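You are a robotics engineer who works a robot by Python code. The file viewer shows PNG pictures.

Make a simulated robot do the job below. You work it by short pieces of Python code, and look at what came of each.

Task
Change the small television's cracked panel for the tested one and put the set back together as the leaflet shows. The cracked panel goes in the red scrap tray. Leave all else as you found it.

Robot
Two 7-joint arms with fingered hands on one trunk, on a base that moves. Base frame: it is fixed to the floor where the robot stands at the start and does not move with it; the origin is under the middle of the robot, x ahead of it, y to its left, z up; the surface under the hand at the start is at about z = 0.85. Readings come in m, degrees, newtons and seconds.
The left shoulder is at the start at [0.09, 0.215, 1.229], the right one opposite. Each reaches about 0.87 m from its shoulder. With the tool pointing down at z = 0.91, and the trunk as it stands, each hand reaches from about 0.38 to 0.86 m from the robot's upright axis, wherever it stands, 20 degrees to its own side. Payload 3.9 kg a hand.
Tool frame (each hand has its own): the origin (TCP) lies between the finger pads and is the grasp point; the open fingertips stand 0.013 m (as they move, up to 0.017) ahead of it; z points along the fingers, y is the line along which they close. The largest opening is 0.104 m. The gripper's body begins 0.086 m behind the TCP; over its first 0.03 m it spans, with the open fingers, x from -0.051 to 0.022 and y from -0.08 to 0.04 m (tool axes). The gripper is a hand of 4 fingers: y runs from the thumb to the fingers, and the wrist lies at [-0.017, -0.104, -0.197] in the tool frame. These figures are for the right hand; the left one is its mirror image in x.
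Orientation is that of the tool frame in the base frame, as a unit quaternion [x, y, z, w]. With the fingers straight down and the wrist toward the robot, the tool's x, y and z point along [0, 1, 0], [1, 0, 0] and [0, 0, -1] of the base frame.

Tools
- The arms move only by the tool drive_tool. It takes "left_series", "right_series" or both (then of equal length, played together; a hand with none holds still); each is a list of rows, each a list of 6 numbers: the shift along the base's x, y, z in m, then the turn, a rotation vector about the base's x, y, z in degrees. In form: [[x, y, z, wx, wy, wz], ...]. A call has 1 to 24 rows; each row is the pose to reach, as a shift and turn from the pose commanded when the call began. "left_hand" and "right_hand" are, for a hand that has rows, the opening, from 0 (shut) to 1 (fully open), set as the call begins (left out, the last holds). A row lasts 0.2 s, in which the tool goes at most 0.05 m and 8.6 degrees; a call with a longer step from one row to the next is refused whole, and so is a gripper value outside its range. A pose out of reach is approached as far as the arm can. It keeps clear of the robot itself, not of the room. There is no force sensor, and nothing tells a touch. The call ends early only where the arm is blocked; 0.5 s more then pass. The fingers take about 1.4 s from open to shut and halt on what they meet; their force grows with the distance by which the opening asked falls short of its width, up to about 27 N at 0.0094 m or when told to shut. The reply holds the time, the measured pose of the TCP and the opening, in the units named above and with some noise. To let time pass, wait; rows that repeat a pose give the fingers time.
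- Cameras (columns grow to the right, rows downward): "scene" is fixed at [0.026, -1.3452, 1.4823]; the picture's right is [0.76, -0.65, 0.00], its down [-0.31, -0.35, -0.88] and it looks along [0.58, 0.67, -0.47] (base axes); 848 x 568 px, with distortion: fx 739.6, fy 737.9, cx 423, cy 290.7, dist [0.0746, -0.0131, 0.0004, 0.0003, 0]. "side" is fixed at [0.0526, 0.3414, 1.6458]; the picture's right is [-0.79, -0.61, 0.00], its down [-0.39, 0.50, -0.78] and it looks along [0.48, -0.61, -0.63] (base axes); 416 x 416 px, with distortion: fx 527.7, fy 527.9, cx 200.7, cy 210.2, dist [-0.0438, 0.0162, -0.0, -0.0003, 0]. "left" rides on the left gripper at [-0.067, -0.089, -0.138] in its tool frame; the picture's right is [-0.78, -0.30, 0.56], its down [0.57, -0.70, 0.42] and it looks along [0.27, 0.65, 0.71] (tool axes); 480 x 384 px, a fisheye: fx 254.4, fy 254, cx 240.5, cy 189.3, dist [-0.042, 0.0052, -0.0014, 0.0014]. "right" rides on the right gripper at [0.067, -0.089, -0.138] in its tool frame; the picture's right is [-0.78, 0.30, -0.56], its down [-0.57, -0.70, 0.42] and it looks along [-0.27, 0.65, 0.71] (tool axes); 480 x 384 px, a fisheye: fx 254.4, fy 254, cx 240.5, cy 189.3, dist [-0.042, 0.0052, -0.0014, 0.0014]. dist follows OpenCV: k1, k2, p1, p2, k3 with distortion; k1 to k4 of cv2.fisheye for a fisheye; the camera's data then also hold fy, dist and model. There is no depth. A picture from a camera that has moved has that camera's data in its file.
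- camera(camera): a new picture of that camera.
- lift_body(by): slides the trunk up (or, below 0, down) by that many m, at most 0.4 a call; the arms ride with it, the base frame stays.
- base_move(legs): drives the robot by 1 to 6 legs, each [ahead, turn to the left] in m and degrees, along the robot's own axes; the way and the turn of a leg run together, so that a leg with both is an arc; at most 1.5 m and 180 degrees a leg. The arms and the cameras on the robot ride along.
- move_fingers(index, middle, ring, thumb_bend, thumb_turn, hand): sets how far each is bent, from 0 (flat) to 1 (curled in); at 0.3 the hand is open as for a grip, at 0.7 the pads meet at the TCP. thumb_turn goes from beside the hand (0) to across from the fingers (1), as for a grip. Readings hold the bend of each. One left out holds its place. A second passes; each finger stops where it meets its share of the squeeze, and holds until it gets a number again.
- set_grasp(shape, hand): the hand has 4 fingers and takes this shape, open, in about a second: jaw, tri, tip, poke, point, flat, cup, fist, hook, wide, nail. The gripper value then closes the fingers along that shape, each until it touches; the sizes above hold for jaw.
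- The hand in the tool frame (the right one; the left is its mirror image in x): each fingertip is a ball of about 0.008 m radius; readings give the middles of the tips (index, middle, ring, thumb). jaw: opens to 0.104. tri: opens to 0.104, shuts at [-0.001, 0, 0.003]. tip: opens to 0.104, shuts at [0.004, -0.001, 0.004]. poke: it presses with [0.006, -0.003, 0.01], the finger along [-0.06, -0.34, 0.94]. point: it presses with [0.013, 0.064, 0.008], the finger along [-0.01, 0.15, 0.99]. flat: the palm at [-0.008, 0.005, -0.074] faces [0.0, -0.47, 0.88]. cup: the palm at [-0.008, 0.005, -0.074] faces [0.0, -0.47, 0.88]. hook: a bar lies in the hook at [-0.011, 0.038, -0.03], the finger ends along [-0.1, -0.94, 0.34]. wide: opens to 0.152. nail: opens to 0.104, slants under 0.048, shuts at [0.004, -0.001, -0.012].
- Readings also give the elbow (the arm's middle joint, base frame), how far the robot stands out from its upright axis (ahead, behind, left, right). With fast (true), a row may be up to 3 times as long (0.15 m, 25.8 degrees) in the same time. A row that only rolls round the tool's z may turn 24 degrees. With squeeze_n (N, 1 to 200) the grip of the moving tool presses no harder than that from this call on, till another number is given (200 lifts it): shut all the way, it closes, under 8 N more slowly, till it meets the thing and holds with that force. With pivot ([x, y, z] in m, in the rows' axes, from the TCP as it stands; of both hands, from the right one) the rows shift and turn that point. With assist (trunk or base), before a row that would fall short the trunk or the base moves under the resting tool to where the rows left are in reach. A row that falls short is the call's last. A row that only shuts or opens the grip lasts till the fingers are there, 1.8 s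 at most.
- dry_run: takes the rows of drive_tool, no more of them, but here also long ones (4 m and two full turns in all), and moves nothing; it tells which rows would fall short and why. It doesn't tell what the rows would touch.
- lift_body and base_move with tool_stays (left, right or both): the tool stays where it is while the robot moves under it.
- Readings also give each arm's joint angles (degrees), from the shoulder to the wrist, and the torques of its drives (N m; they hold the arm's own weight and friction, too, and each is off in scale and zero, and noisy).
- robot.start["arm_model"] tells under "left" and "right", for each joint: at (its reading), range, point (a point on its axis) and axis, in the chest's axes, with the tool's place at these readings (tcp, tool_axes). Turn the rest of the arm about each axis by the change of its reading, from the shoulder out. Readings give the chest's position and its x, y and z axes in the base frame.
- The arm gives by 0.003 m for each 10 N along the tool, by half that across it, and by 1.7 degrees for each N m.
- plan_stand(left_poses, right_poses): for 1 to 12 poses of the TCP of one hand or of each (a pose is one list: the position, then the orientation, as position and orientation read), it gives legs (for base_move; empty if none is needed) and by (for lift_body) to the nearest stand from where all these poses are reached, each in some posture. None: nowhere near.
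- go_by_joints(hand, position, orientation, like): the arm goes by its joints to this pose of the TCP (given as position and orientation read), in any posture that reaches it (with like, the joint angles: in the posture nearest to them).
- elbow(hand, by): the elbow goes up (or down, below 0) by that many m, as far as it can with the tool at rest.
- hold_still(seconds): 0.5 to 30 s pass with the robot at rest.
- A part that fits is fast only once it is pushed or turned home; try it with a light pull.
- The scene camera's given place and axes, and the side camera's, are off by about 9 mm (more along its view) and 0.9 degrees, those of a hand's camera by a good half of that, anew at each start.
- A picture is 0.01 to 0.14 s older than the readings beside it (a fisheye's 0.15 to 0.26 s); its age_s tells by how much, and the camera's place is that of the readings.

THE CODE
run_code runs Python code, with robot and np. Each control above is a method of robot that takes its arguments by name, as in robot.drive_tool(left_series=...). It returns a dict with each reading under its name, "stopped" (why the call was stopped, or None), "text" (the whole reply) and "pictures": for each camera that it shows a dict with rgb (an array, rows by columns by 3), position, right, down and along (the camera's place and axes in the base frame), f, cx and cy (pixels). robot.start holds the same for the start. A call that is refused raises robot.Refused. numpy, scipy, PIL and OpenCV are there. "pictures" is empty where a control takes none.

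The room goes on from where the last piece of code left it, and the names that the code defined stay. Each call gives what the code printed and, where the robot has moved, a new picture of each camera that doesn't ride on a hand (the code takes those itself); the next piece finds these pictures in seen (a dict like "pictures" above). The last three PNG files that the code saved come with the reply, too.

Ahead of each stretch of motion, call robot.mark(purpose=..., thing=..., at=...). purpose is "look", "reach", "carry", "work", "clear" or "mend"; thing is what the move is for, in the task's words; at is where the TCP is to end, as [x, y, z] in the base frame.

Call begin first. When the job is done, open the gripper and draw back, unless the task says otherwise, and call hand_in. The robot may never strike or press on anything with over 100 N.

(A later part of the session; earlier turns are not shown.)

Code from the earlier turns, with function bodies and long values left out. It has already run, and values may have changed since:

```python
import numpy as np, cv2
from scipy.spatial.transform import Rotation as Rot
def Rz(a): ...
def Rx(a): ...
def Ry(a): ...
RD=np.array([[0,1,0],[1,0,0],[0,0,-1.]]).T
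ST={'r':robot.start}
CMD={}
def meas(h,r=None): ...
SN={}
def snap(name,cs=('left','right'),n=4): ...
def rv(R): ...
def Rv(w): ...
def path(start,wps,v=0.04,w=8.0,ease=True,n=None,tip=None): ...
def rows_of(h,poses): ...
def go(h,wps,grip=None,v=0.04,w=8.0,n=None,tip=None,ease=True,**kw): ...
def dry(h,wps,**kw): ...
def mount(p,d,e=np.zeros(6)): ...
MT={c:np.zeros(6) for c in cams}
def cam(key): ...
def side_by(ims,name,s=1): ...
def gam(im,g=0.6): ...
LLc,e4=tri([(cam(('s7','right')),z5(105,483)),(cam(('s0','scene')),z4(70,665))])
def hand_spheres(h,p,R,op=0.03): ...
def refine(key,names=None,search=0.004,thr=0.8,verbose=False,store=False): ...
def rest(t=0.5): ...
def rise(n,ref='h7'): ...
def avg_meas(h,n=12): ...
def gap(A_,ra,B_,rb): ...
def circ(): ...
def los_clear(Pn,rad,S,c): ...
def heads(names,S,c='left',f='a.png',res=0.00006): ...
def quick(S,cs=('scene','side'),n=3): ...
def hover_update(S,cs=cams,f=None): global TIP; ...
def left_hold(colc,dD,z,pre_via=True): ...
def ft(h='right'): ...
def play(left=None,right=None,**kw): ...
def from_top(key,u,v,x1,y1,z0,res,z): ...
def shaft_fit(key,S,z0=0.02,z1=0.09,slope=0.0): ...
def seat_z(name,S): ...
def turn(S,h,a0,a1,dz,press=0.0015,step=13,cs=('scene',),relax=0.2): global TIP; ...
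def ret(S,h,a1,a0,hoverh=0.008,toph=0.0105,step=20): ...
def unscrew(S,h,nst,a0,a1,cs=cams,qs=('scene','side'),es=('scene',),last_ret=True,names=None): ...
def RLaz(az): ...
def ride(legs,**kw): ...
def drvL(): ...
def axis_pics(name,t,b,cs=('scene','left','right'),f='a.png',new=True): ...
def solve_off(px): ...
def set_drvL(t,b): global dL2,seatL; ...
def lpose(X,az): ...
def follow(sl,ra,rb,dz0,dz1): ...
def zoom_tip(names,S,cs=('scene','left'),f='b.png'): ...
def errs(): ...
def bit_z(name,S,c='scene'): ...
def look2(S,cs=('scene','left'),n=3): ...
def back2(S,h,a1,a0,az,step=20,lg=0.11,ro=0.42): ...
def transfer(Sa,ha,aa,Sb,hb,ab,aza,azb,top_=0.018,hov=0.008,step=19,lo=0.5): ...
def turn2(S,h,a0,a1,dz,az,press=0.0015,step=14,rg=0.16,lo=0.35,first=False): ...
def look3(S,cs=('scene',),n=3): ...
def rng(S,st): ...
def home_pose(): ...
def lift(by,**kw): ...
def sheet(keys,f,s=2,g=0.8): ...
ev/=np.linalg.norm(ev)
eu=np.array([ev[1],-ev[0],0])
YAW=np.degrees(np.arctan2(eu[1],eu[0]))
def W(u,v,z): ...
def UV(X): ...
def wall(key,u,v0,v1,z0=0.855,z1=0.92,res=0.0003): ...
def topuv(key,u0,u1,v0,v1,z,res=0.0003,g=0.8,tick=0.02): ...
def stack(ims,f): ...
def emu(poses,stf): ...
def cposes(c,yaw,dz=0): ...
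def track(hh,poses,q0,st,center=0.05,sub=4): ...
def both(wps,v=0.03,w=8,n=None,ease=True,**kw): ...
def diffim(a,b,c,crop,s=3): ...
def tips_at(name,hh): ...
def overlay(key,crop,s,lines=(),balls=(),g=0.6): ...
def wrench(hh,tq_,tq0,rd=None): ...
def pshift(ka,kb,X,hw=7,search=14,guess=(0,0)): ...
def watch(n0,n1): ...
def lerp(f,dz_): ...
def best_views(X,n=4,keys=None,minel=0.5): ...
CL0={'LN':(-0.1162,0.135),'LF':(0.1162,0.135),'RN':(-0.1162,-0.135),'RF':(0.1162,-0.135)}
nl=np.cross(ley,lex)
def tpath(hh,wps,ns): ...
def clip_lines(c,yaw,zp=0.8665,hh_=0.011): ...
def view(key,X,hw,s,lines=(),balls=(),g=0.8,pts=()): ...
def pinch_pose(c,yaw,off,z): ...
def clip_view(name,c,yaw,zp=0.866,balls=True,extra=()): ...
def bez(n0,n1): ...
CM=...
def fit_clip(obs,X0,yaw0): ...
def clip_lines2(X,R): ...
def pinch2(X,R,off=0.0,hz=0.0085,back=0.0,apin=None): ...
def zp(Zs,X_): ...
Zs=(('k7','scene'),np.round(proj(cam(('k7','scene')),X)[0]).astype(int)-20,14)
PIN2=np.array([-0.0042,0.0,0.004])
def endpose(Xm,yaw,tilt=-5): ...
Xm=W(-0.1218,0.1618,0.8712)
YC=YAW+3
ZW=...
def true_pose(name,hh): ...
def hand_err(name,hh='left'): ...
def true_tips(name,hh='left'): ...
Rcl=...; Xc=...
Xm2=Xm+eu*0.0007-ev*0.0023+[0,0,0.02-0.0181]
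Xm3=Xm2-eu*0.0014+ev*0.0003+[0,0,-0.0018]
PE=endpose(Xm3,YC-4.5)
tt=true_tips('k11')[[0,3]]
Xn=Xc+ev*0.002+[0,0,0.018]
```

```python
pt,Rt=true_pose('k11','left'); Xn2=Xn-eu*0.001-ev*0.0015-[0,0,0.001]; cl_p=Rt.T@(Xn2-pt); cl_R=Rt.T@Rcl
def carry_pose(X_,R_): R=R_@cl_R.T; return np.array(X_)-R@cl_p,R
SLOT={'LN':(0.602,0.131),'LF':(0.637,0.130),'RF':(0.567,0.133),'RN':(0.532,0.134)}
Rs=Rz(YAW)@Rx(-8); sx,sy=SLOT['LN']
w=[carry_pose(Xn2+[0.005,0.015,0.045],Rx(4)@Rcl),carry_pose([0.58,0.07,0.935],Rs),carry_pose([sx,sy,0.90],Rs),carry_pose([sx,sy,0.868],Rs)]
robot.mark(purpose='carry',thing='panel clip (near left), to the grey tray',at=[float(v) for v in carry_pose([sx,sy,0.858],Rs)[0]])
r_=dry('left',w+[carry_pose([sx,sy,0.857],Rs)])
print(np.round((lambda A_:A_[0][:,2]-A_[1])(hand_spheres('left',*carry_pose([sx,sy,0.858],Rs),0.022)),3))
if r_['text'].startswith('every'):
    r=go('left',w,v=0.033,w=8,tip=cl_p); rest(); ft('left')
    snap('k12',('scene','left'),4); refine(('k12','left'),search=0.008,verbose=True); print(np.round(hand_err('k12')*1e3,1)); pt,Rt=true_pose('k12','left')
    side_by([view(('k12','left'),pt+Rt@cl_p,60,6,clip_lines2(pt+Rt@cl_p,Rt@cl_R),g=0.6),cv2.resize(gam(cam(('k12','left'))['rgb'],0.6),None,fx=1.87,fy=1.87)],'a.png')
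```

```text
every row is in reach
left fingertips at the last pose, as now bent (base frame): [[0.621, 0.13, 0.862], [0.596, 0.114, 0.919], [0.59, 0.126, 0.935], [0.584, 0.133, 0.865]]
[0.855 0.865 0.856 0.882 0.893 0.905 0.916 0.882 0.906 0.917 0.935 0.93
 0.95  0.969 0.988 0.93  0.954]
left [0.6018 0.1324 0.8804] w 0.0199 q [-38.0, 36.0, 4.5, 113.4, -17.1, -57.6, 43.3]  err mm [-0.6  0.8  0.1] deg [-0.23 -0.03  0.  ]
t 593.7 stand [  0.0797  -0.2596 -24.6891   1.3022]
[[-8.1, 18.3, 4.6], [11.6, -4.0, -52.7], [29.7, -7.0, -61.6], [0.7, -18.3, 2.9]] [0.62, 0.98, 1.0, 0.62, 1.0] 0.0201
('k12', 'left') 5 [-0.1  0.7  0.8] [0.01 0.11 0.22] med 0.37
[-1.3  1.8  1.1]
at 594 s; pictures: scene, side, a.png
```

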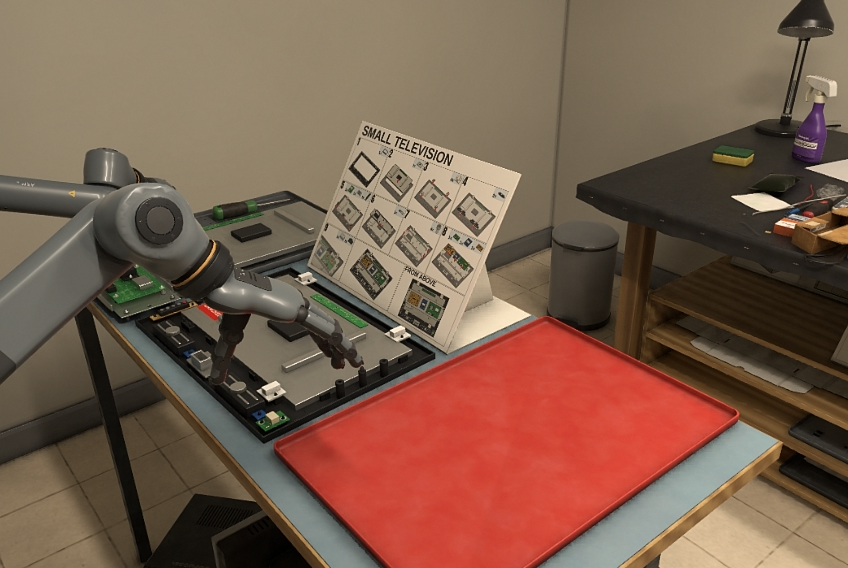

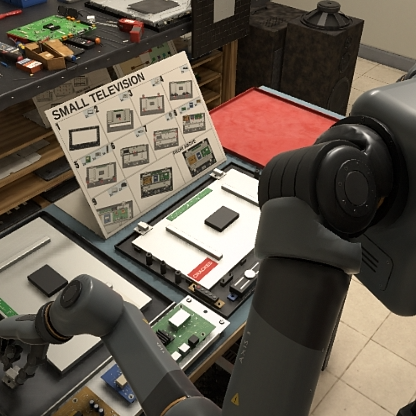

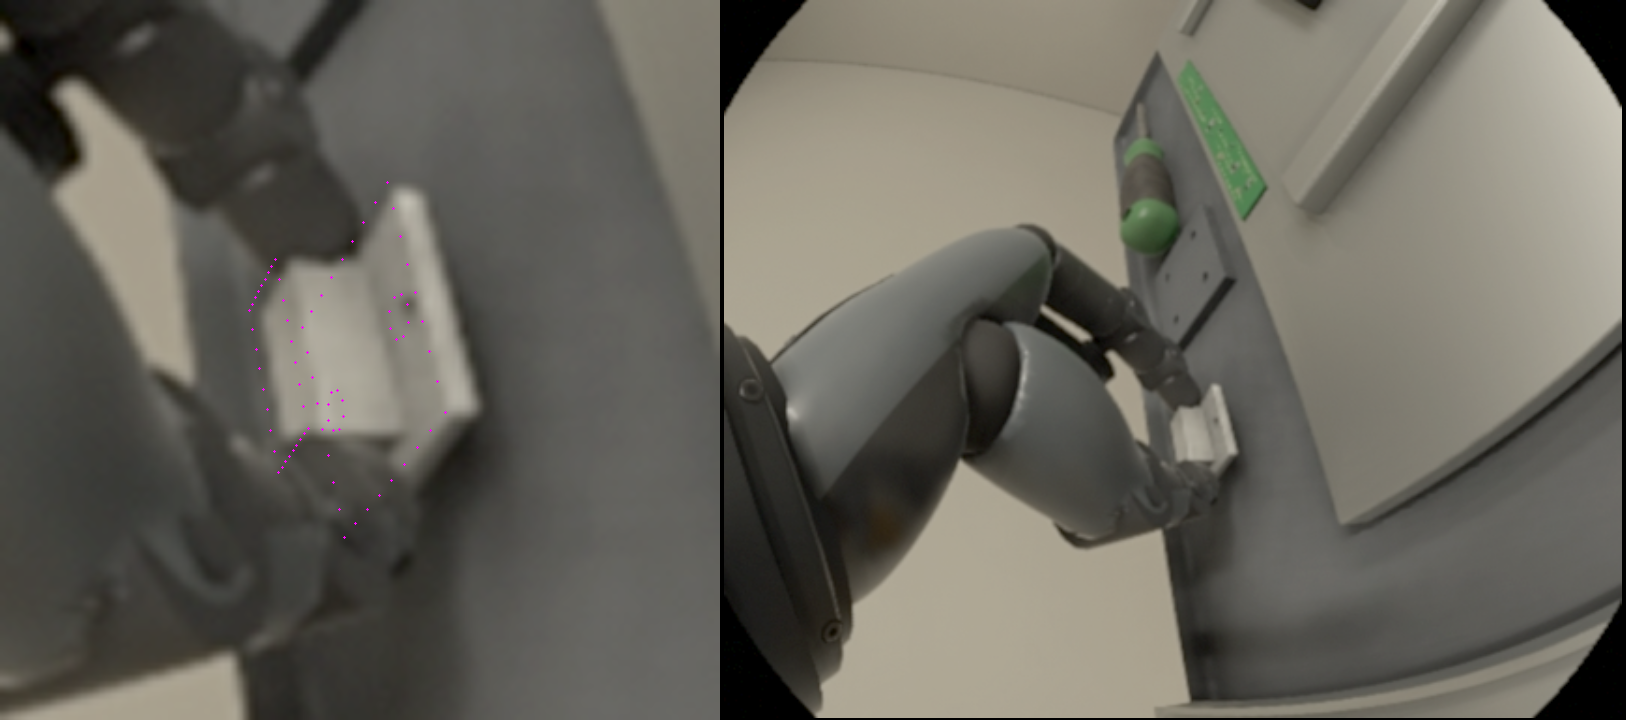

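```python
r=play(left=[carry_pose([sx,sy,z],Rs) for z in(0.862,0.8585,0.8575)],quiet=True); errs()
robot.mark(purpose='clear',thing='panel clip (near left)',at=[float(v) for v in CMD['left'][0]+[0,0,0.05]])
r=play(left=[CMD['left']],lh=0.32,quiet=True)
p0,R0_=CMD['left']
r=play(left=[(p0+[0,0,z],R0_) for z in(0.006,0.02)],quiet=True); 
snap('k13',('left',),3); sheet([('k13','left')],'b.png',s=2,g=0.6)
def endpose(Xm,yaw,tilt=-2):
    R=Rz(yaw)@Ry(tilt)@Rz(11)@RD; return np.array(Xm)-R@PIN2,R
XLF=W(*CL0['LF'],0.8735)
robot.mark(purpose='reach',thing='panel clip (far left)',at=[float(v) for v in endpose(XLF,YAW)[0]])
w=[(p0+[0.005,-0.02,0.06],Rv(0.2*rv(endpose(XLF,YAW)[1]@R0_.T))@R0_),endpose(XLF+[-0.012,0.04,0.05],YAW),endpose(XLF+[0,0,0.025],YAW),endpose(XLF+[0,0,0.014],YAW)]
r_=dry('left',w+[endpose(XLF,YAW)])
if r_['text'].startswith('every'):
    r=go('left',w,v=0.04,w=8); rest(); ft('left')
    snap('k14',('scene','left'),4); refine(('k14','left'),search=0.008,verbose=True); tt=true_tips('k14')[[0,3]]; print(np.round(hand_err('k14')*1e3,1),[UV(t).tolist() for t in tt])
    side_by([view(k,XLF,hw,s,clip_lines(XLF,YAW,0.866),tt,g=0.7) for k,hw,s in((('k14','left'),40,8),(('k14','scene'),20,14))],'a.png')
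```

```text
left err [0.7 2.4 0.5] rot [-0.2 -0.2  0. ] w 0.0201  right err [-0.   1.3 -0.4] rot [-0.  -0.1 -0.1] w 0.1141  
every row is in reach
left fingertips at the last pose, as now bent (base frame): [[0.713, -0.28, 0.873], [0.681, -0.265, 0.922], [0.674, -0.246, 0.93], [0.664, -0.279, 0.873]]
left [ 0.6871 -0.2744  0.8914] w 0.03 q [6.3, 16.8, -23.7, 100.5, -16.4, -79.8, 62.2]  err mm [-1.4  0.9 -0.1] deg [ 0.24 -0.26 -0.06]
t 600.3 stand [  0.0797  -0.2593 -24.6891   1.3016]
[[-9.0, 23.2, 4.6], [11.0, -3.9, -46.6], [29.8, -6.6, -54.3], [-0.2, -25.4, 4.3]] [0.57, 0.93, 0.95, 0.58, 1.0] 0.03
('k14', 'left') 6 [ 0.6 -0.4 -1.5] [0.02 0.02 0.04] med 0.15
[-0.9  0.5 -1.5] [[0.139, 0.1352, 0.8863], [0.0897, 0.1346, 0.8846]]
at 601 s; pictures: scene, side, b.png, a.png
```

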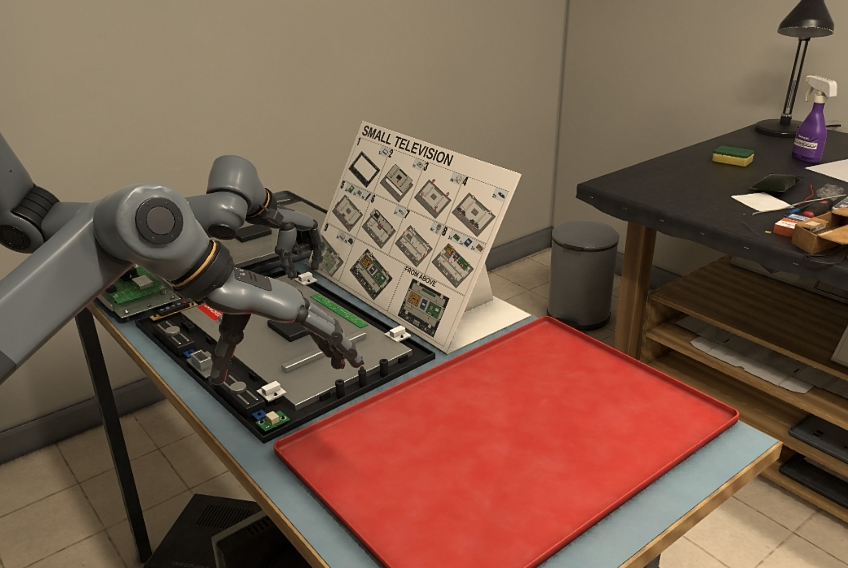

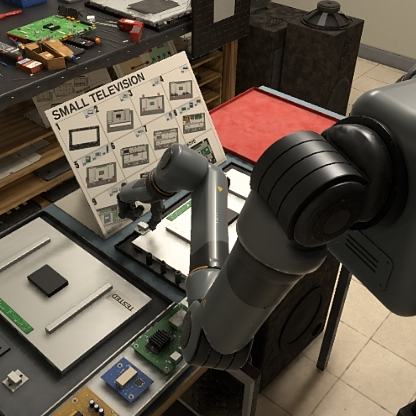

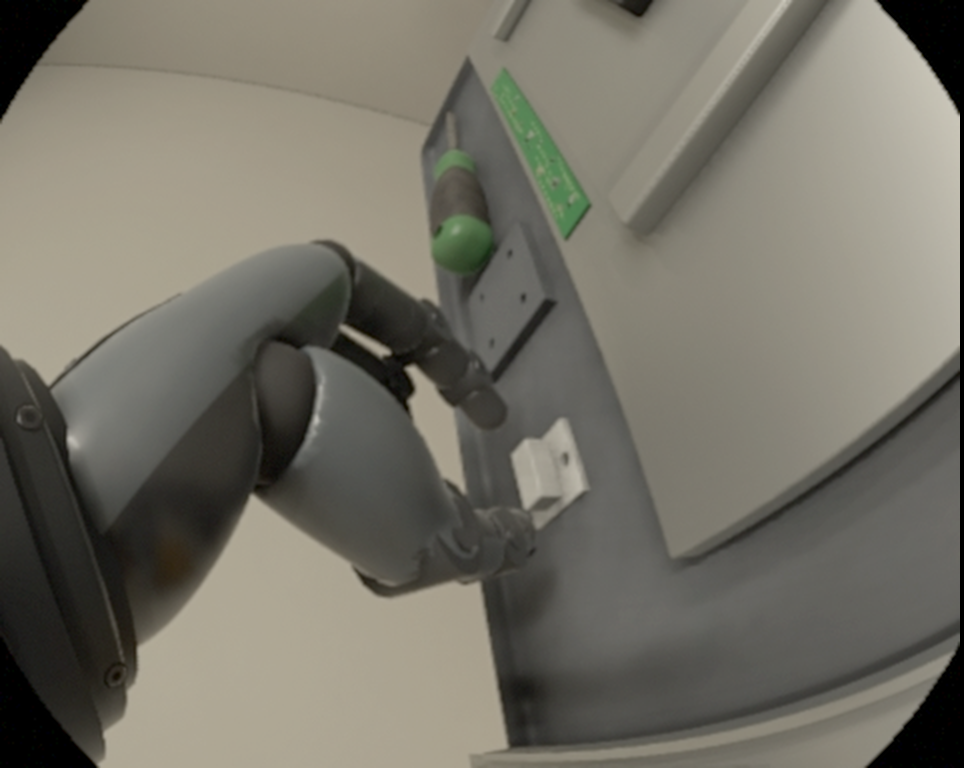

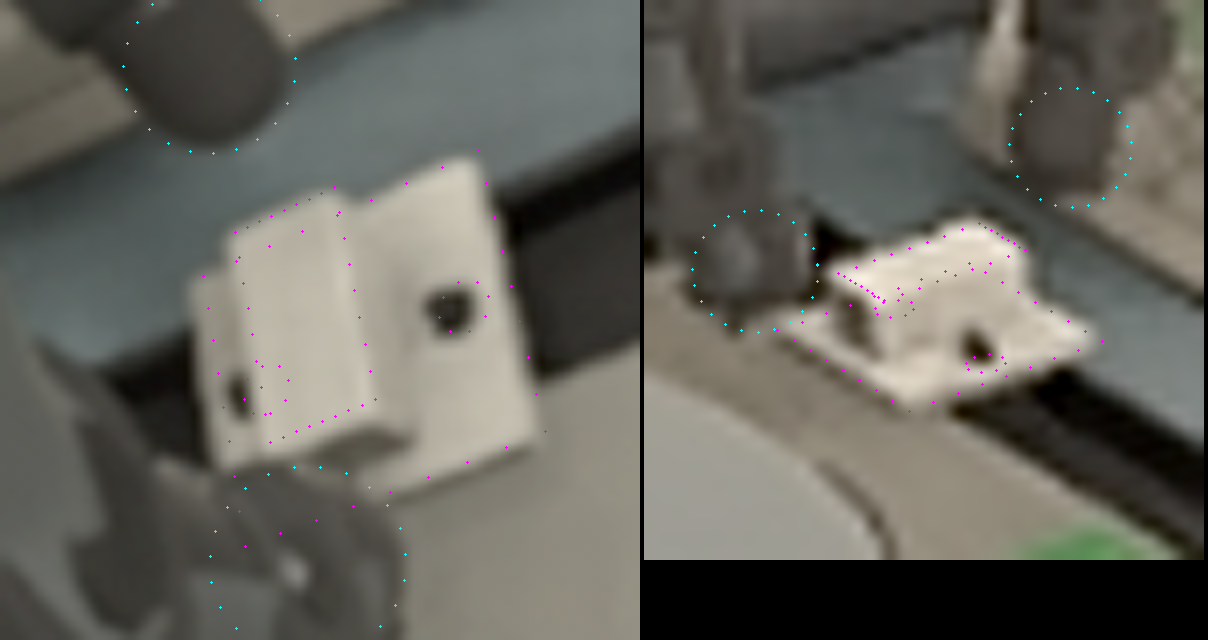

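```python
def pull(P_,steps=(0.0015,0.003,0.0045,0.006,0.008),wmin=0.012,tq0=None):
    for z in steps:
        r=play(left=[(P_[0]+[0,0,z],P_[1])],quiet=True); pm,Rm=meas('left')
        print('  ',z,'err',np.round((pm-CMD['left'][0])*1e3,1),wrench('left',ST['r']['left_joint torques'],tq0),'w',ST['r']['left_width'],np.round(np.array(ST['r']['left_fingertips'])[[0,3]]*1e3,1).tolist())
        if ST['r']['left_width']<wmin: return False
    return True
Xg=XLF+eu*0.0016+ev*0.001+[0,0,0.014-0.0121]; PE=endpose(Xg,YAW,0)
r=go('left',[(PE[0]+[0,0,0.005],PE[1]),PE],v=0.007,quiet=True); TQL=ST['r']['left_joint torques']
r=play(left=[PE],lh=0.08,squeeze_n=15,quiet=True); rest(); ft('left'); errs()
snap('k15',('scene','left'),4); refine(('k15','left'),search=0.008,verbose=True); tt=true_tips('k15')[[0,3]]; print([UV(t).tolist() for t in tt])
side_by([view(k,XLF,hw,s,clip_lines(XLF,YAW,0.866),tt,g=0.7) for k,hw,s in((('k15','left'),40,8),(('k15','scene'),20,14))],'a.png')
```

```text
[[-8.0, 15.5, 5.1], [11.0, -4.3, -55.5], [30.1, -5.7, -62.9], [0.5, -17.9, 2.8]] [0.63, 0.99, 1.0, 0.63, 1.0] 0.0156
left err [-0.7 -0.3 -1.6] rot [ 0.  -0.5  0.1] w 0.0156  right err [ 0.4  1.1 -0.6] rot [ 0.   0.1 -0.1] w 0.1141  
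('k15', 'left') 5 [ 0.5 -0.9 -1.3] [0.12 0.01 0.31] med 0.56
[[0.1333, 0.1349, 0.8716], [0.0988, 0.1366, 0.8737]]
at 603 s; pictures: scene, side, a.png
```

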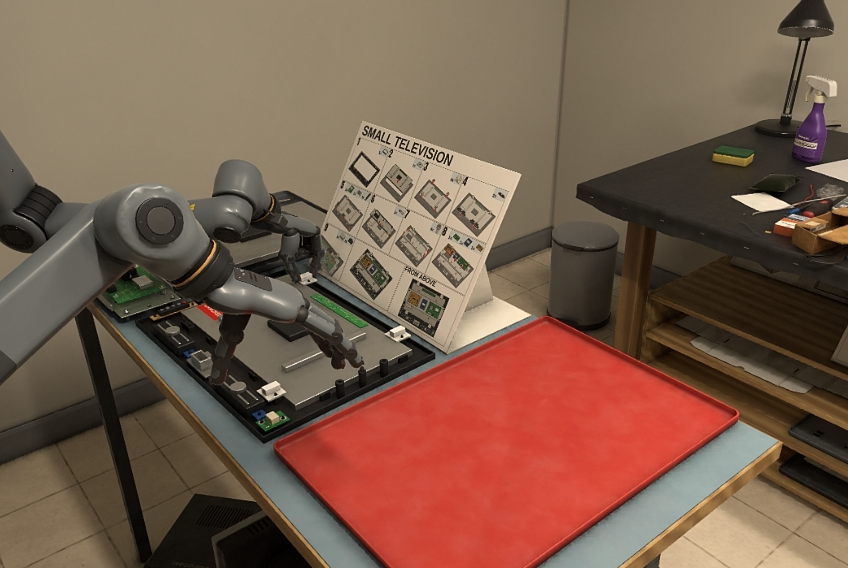

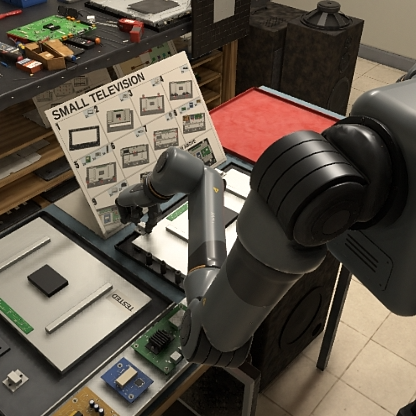

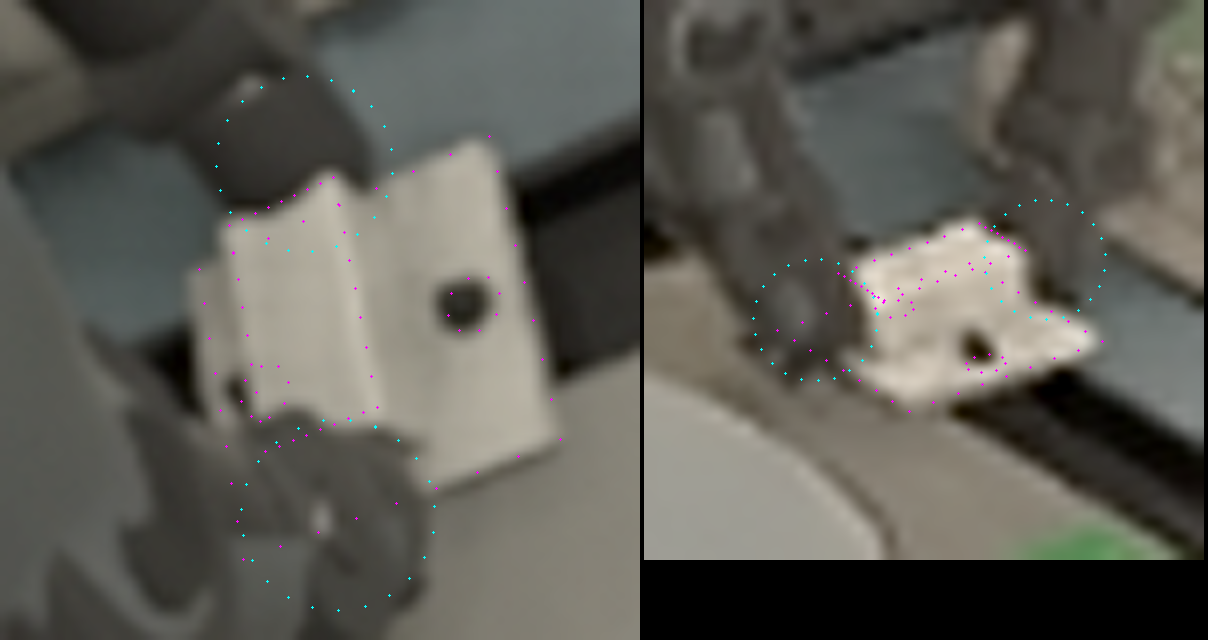

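```python
robot.mark(purpose='work',thing='panel clip (far left): pull it off its pegs',at=[float(v) for v in PE[0]+[0,0,0.012]])
ok=pull(PE,steps=(0.002,0.004,0.006,0.008),tq0=TQL)
snap('k16',('scene','left'),3); print(bez('k15','k16')); refine(('k16','left'),search=0.008,verbose=True); tt=true_tips('k16')[[0,3]]
side_by([view(k,XLF,hw,s,clip_lines(XLF,YAW,0.866+0.0075),tt,g=0.7) for k,hw,s in((('k16','left'),40,8),(('k16','scene'),20,14))],'a.png')
```

```text
0.002 err [-0.7  0.  -3. ] [ 2.3 -0.3 -0.9] w 0.0148 [[-8.0, 15.5, 5.1], [2.1, -17.9, 2.8]]
   0.004 err [ 0.3  1.1 -2.2] [1.  0.2 1.3] w 0.0147 [[-8.0, 15.5, 5.1], [2.1, -17.9, 2.8]]
   0.006 err [ 0.2 -0.6 -0.1] [ 1.3  0.6 -0.2] w 0.0147 [[-8.0, 15.5, 5.1], [2.1, -17.9, 2.8]]
   0.008 err [-1.5  0.4 -1.3] [ 1.3 -0.1 -0.3] w 0.0147 [[-8.0, 15.5, 5.1], [2.1, -17.9, 2.8]]
[[-0.0, 0.0], [-0.0, 0.0], [-0.01, -0.01]]
('k16', 'left') 6 [ 1.   0.3 -0.7] [ 0.03 -0.06  0.01] med 0.27
at 606 s; pictures: scene, side, a.png
```

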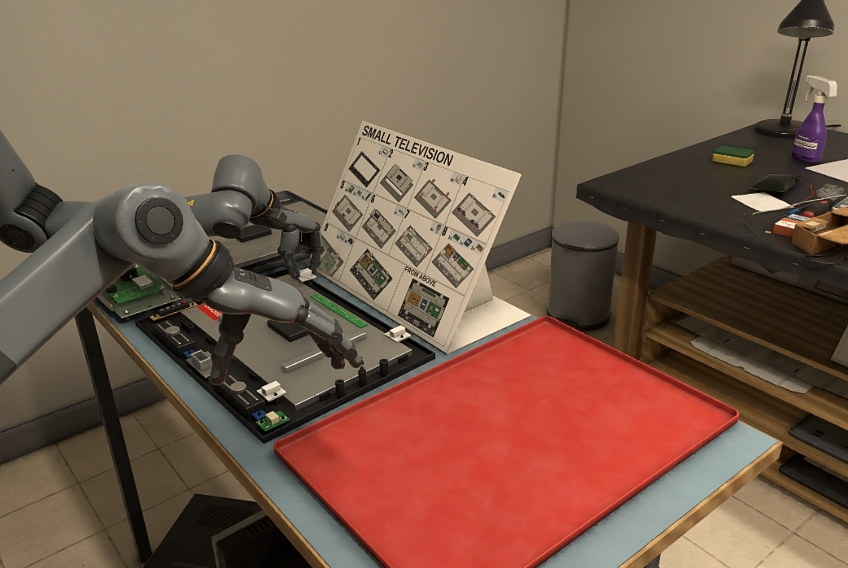

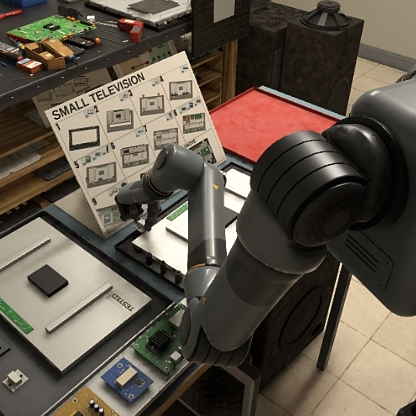

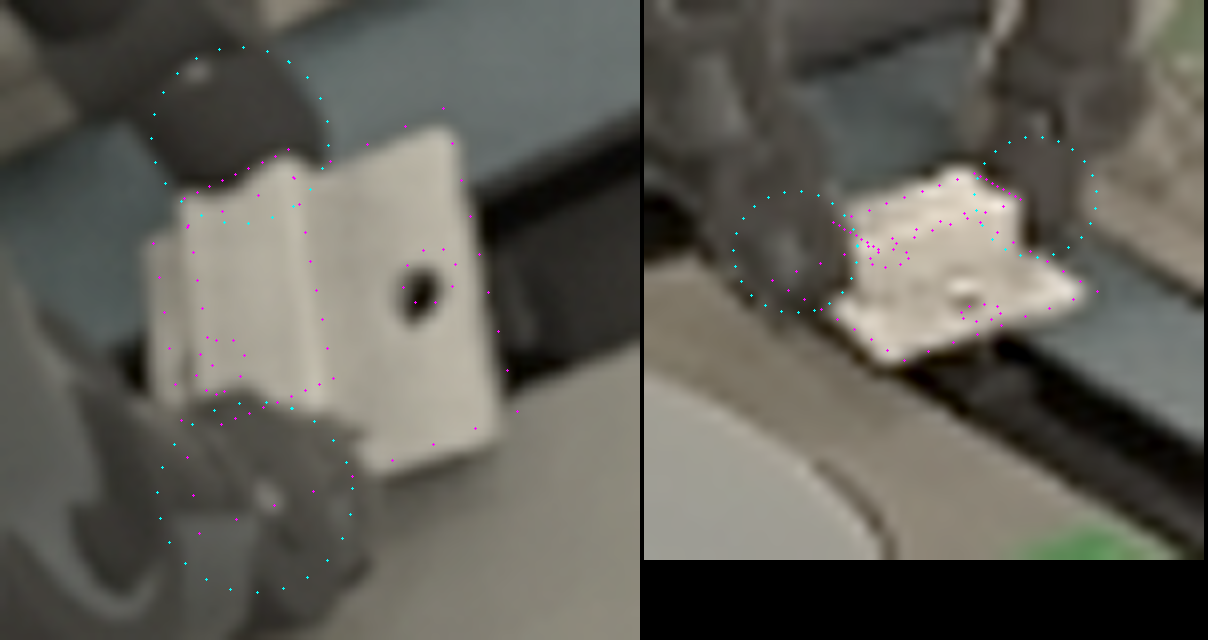

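```python
pt,Rt=true_pose('k16','left'); Xn=W(0.1155,0.1358,0.8738); cl_p=Rt.T@(Xn-pt); cl_R=Rt.T@Rz(YAW-4); print(np.round(cl_p*1e3,1))
SLOT={'LN':(0.602,0.133),'LF':(0.640,0.131),'RF':(0.565,0.135),'RN':(0.531,0.136)}
def stow(nme,X0_,yaw0,yaw1):
    sx,sy=SLOT[nme]; X0_=np.array(X0_); X1=np.array([sx,sy,0.8565])
    robot.mark(purpose='carry',thing='panel clip, to the grey tray',at=[float(v) for v in carry_pose(X1,Rz(yaw1))[0]])
    mid=lambda f,z:carry_pose([*(X0_[:2]*(1-f)+X1[:2]*f+np.array([-0.03,0])*np.sin(np.pi*f)),z],Rz(yaw0+(yaw1-yaw0)*f))
    w=[mid(0,X0_[2]+0.015),mid(0.06,0.912),mid(0.2,0.922),mid(0.8,0.922),mid(0.97,0.90),mid(1,0.875),mid(1,0.866)]
    r_=robot.dry_run(left_series=rows_of('left',w+[mid(1,0.855)]))
    if not r_['text'].startswith('every'): print(r_['text']); return False
    r=go('left',w,v=0.036,w=8,tip=cl_p,squeeze_n=9,quiet=True); errs(); ft('left')
    if r['stopped'] or r['left_width']<0.005: return False
    e=meas('left')[0]-CMD['left'][0]
    r=play(left=[mid(1,0.860),mid(1,0.8563-0.5*e[2])],quiet=True); return True
ok=stow('LF',Xn,YAW-4,YAW-90)
snap('k17',('left','side'),3); refine(('k17','left'),search=0.008,verbose=True); errs(); sheet([('k17','left')],'b.png',s=2,g=0.6)
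```

```text
[-4.8 -2.1 11.7]
left err [-0.7  1.3 -1.7] rot [-0.3  0.   0.1] w 0.0148  right err [ 0.1  1.4 -0.4] rot [-0.  -0.1 -0.1] w 0.1141  
[[-8.0, 15.5, 5.1], [10.0, -3.5, -58.1], [29.3, -4.3, -64.7], [0.8, -18.7, 2.6]] [0.64, 1.0, 1.0, 0.63, 1.0] 0.0148
('k17', 'left') 13 [-0.1  0.7  0.9] [ 0.05 -0.04 -0.04] med 0.09
left err [ 1.1  1.4 -0.3] rot [-0.2 -0.1  0.2] w 0.0151  right err [ 0.3  1.4 -0.4] rot [-0.  -0.1 -0.1] w 0.1141
at 609 s; pictures: scene, side, b.png
```

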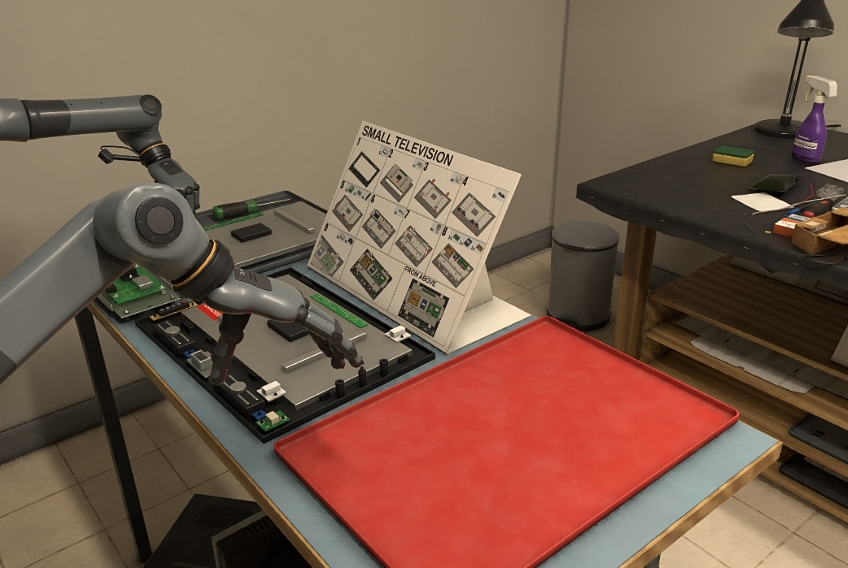

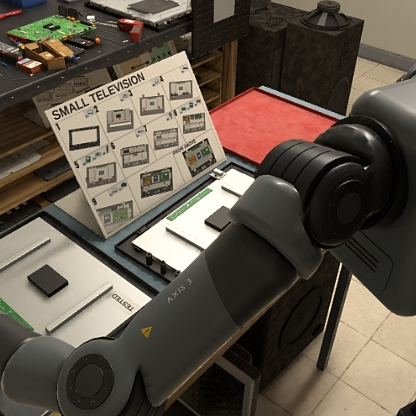

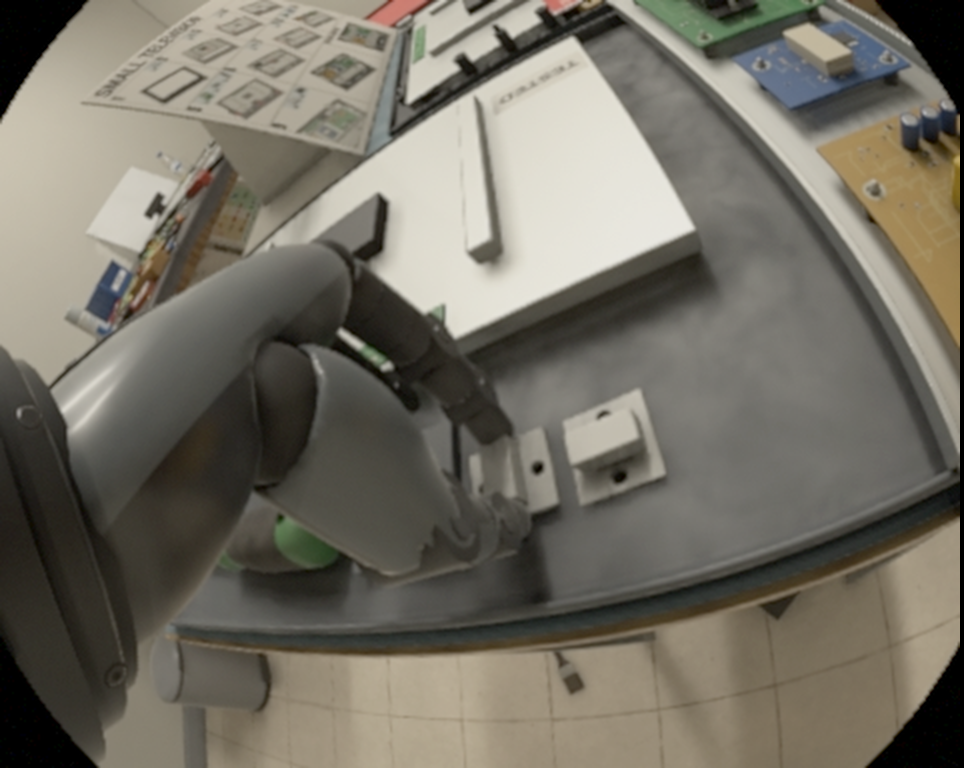

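```python
def leave(op=0.32):
    robot.mark(purpose='clear',thing='panel clip',at=[float(v) for v in CMD['left'][0]+[0,0,0.05]])
    p0,R0_=CMD['left']; play(left=[(p0+[0,0,-0.0005],R0_)],lh=op,quiet=True); return p0,R0_
def cross(p0,R0_,P1,hov=0.014,zc=0.925,dx=-0.04):
    d_=rv(P1[1]@R0_.T); mid=lambda f,z:(np.array([*(p0[:2]*(1-f)+P1[0][:2]*f+np.array([dx,0])*np.sin(np.pi*f)),z]),Rv(f*d_)@R0_)
    return [mid(0,p0[2]+0.02),mid(0.04,zc-0.012),mid(0.15,zc),mid(0.5,zc),mid(0.85,zc),mid(0.98,P1[0][2]+hov+0.018),mid(1,P1[0][2]+hov+0.008),mid(1,P1[0][2]+hov)]
p0,R0_=leave()
XRF=W(0.1162,-0.1343,0.8735); P1=endpose(XRF,YAW,-1)
robot.mark(purpose='reach',thing='panel clip (far right)',at=[float(v) for v in P1[0]])
w=cross(p0,R0_,P1); r_=dry('left',w+[P1])
s_=path(CMD['left'],w,v=0.042); print(len(s_),min(gap(*hand_spheres('left',*a_,0.03),*hand_spheres('right',*CMD['right'],0.12)) for a_ in s_),min((lambda A_:((A_[0]-LLc)@nl-A_[1]).min())(hand_spheres('left',*a_,0.035)) for a_ in s_[len(s_)//2:]+[P1]))
if r_['text'].startswith('every'):
    r=play(left=s_); rest(); ft('left')
    snap('k18',('scene','left'),4); refine(('k18','left'),search=0.008,verbose=True); tt=true_tips('k18')[[0,3]]; print(np.round(hand_err('k18')*1e3,1),[UV(t).tolist() for t in tt])
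    side_by([view(k,XRF,hw,s,clip_lines(XRF,YAW,0.866),tt,g=0.7) for k,hw,s in((('k18','left'),40,8),(('k18','scene'),20,14))],'a.png')
```

```text
every row is in reach
left fingertips at the last pose, as now bent (base frame): [[0.707, -0.549, 0.873], [0.675, -0.534, 0.923], [0.668, -0.516, 0.931], [0.652, -0.55, 0.874]]
19 0.1319435015918975 0.006527523320289648
left [ 0.6804 -0.5448  0.8912] w 0.0332 q [48.2, -0.9, -50.5, 51.0, -1.2, -80.2, 90.5]  err mm [-0.6 -0.3 -0.3] deg [ 0.21 -0.2   0.18]
t 615.3 stand [  0.079   -0.2591 -24.6891   1.3003]
[[-9.1, 22.8, 4.1], [11.8, -3.0, -45.5], [29.9, -6.2, -54.5], [1.2, -25.0, 3.0]] [0.58, 0.93, 0.95, 0.59, 1.0] 0.0332
('k18', 'left') 11 [ 0.8 -0.1 -0.1] [-0.06 -0.26 -0.05] med 0.13
[ 0.7 -0.9 -0.3] [[0.1402, -0.1356, 0.8877], [0.0913, -0.1347, 0.8876]]
at 616 s; pictures: scene, side, a.png
```

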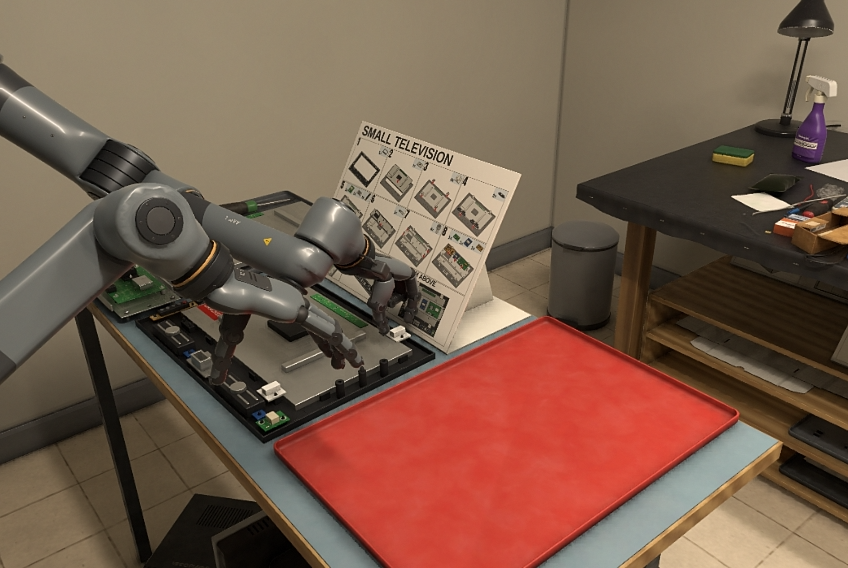

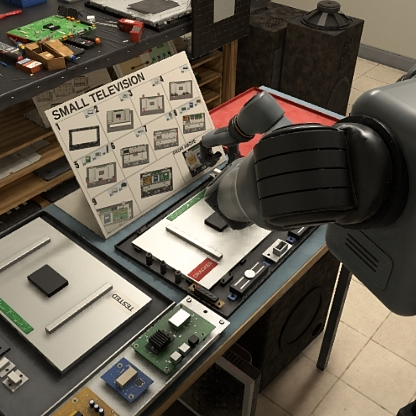

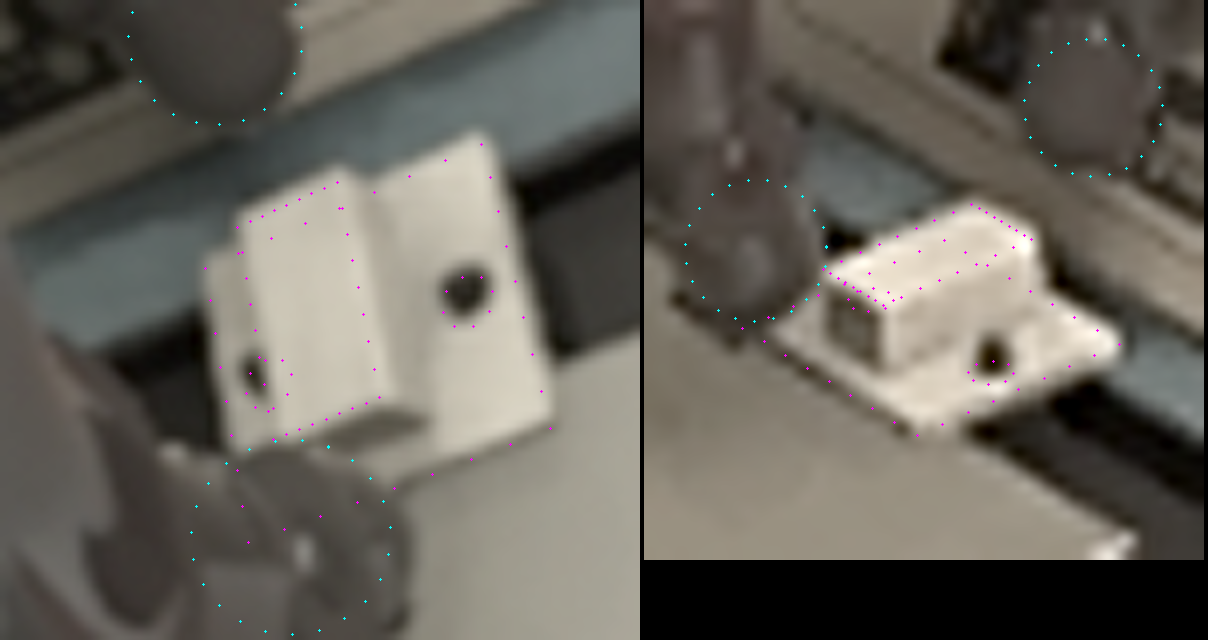

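```python
Xg=XRF+eu*0.0012+ev*0.0005+[0,0,0.014-0.0143]; PE=endpose(Xg,YAW,-1)
r=go('left',[(PE[0]+[0,0,0.005],PE[1]),PE],v=0.007,grip=0.29,quiet=True); TQL=ST['r']['left_joint torques']
r=play(left=[PE],lh=0.08,squeeze_n=14,quiet=True); ft('left'); errs()
snap('k19',('scene','left'),3); refine(('k19','left'),search=0.008,verbose=True); tt=true_tips('k19')[[0,3]]; print([UV(t).tolist() for t in tt])
if 0.012<ST['r']['left_width']<0.024 and tt[:,2].max()<0.8755 and abs(np.mean([UV(t)[1] for t in tt])+0.1345)<0.0025:
    robot.mark(purpose='work',thing='panel clip (far right): pull it off its pegs',at=[float(v) for v in PE[0]+[0,0,0.012]])
    r=play(left=[(PE[0]+[0,0,z],PE[1]) for z in(0.0015,0.003,0.0045,0.006,0.008,0.011)],quiet=True); rest(); errs(); ft('left'); print(wrench('left',ST['r']['left_joint torques'],TQL))
snap('k20',('scene','left'),3); print(bez('k18','k20')); refine(('k20','left'),search=0.008,verbose=True); tt=true_tips('k20')[[0,3]]
side_by([view(k,XRF+[0,0,0.01],hw,s,clip_lines(XRF+eu*0.0008,YAW,0.866+0.0105),tt,g=0.7) for k,hw,s in((('k20','left'),40,8),(('k20','scene'),20,14))],'a.png')
```

```text
[[-7.3, 17.3, 3.6], [11.6, -4.3, -50.9], [29.6, -7.4, -58.2], [-0.2, -16.8, 1.9]] [0.63, 0.96, 0.98, 0.62, 1.0] 0.0223
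left err [-0.1  0.7 -1. ] rot [-0.  -0.1  0.2] w 0.0223  right err [-0.2  1.2 -0.4] rot [-0.  -0.1 -0.1] w 0.1141  
('k19', 'left') 10 [ 0.4  1.4 -1.4] [-0.12 -0.04 -0.11] med 0.16
[[0.1354, -0.1318, 0.8715], [0.1005, -0.1314, 0.8725]]
[[0.0, -0.0], [0.0, 0.0], [-0.01, -0.0]]
('k20', 'left') 10 [ 0.4  1.4 -1.4] [-0.11 -0.04 -0.11] med 0.15
at 618 s; pictures: scene, side, a.png
```

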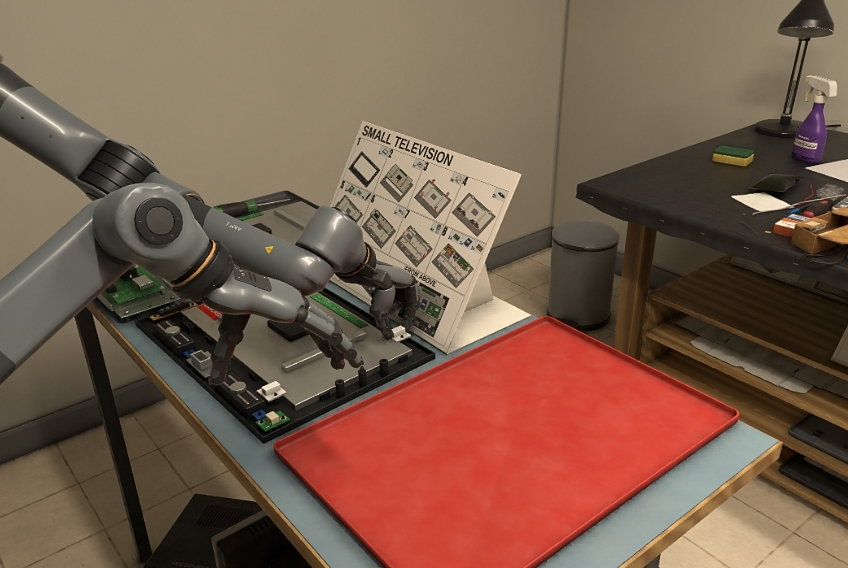

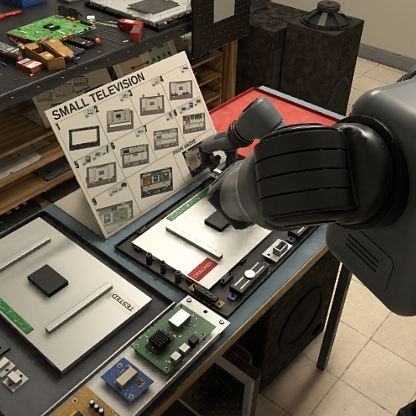

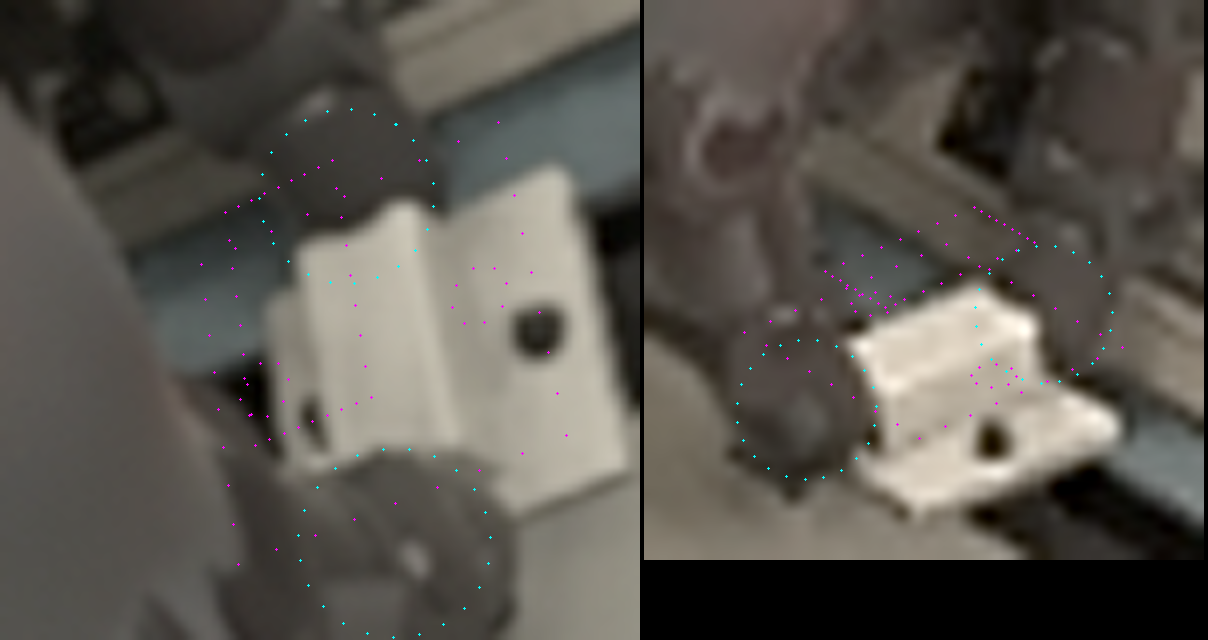

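```python
robot.mark(purpose='work',thing='panel clip (far right): pull it off its pegs',at=[float(v) for v in PE[0]+[0,0,0.011]])
r=play(left=[(PE[0]+[0,0,z],PE[1]) for z in(0.0015,0.003,0.0045,0.006,0.008,0.011)],quiet=True); rest(); errs(); ft('left'); print(wrench('left',ST['r']['left_joint torques'],TQL))
snap('k21',('scene','left'),3); print(bez('k18','k21')); refine(('k21','left'),search=0.008,verbose=True); tt=true_tips('k21')[[0,3]]
side_by([view(k,XRF+[0,0,0.01],hw,s,clip_lines(XRF+eu*0.0008,YAW,0.866+0.0105),tt,g=0.7) for k,hw,s in((('k21','left'),40,8),(('k21','scene'),20,14))],'a.png')
```

```text
left err [ 0.9  1.1 -0.6] rot [ 0.  -0.2  0.2] w 0.0211  right err [ 0.3  1.3 -0.5] rot [ 0.   0.1 -0.1] w 0.1141  
[[-8.0, 16.5, 4.1], [11.1, -2.3, -56.4], [30.0, -4.4, -63.8], [0.0, -16.5, 2.1]] [0.63, 1.0, 1.0, 0.62, 1.0] 0.0211
[0.1 0.4 3.7]
[[0.0, -0.01], [0.01, -0.01], [-0.02, -0.01]]
('k21', 'left') 10 [ 0.3 -0.7 -1.6] [-0.02 -0.18 -0.12] med 0.17
at 620 s; pictures: scene, side, a.png
```

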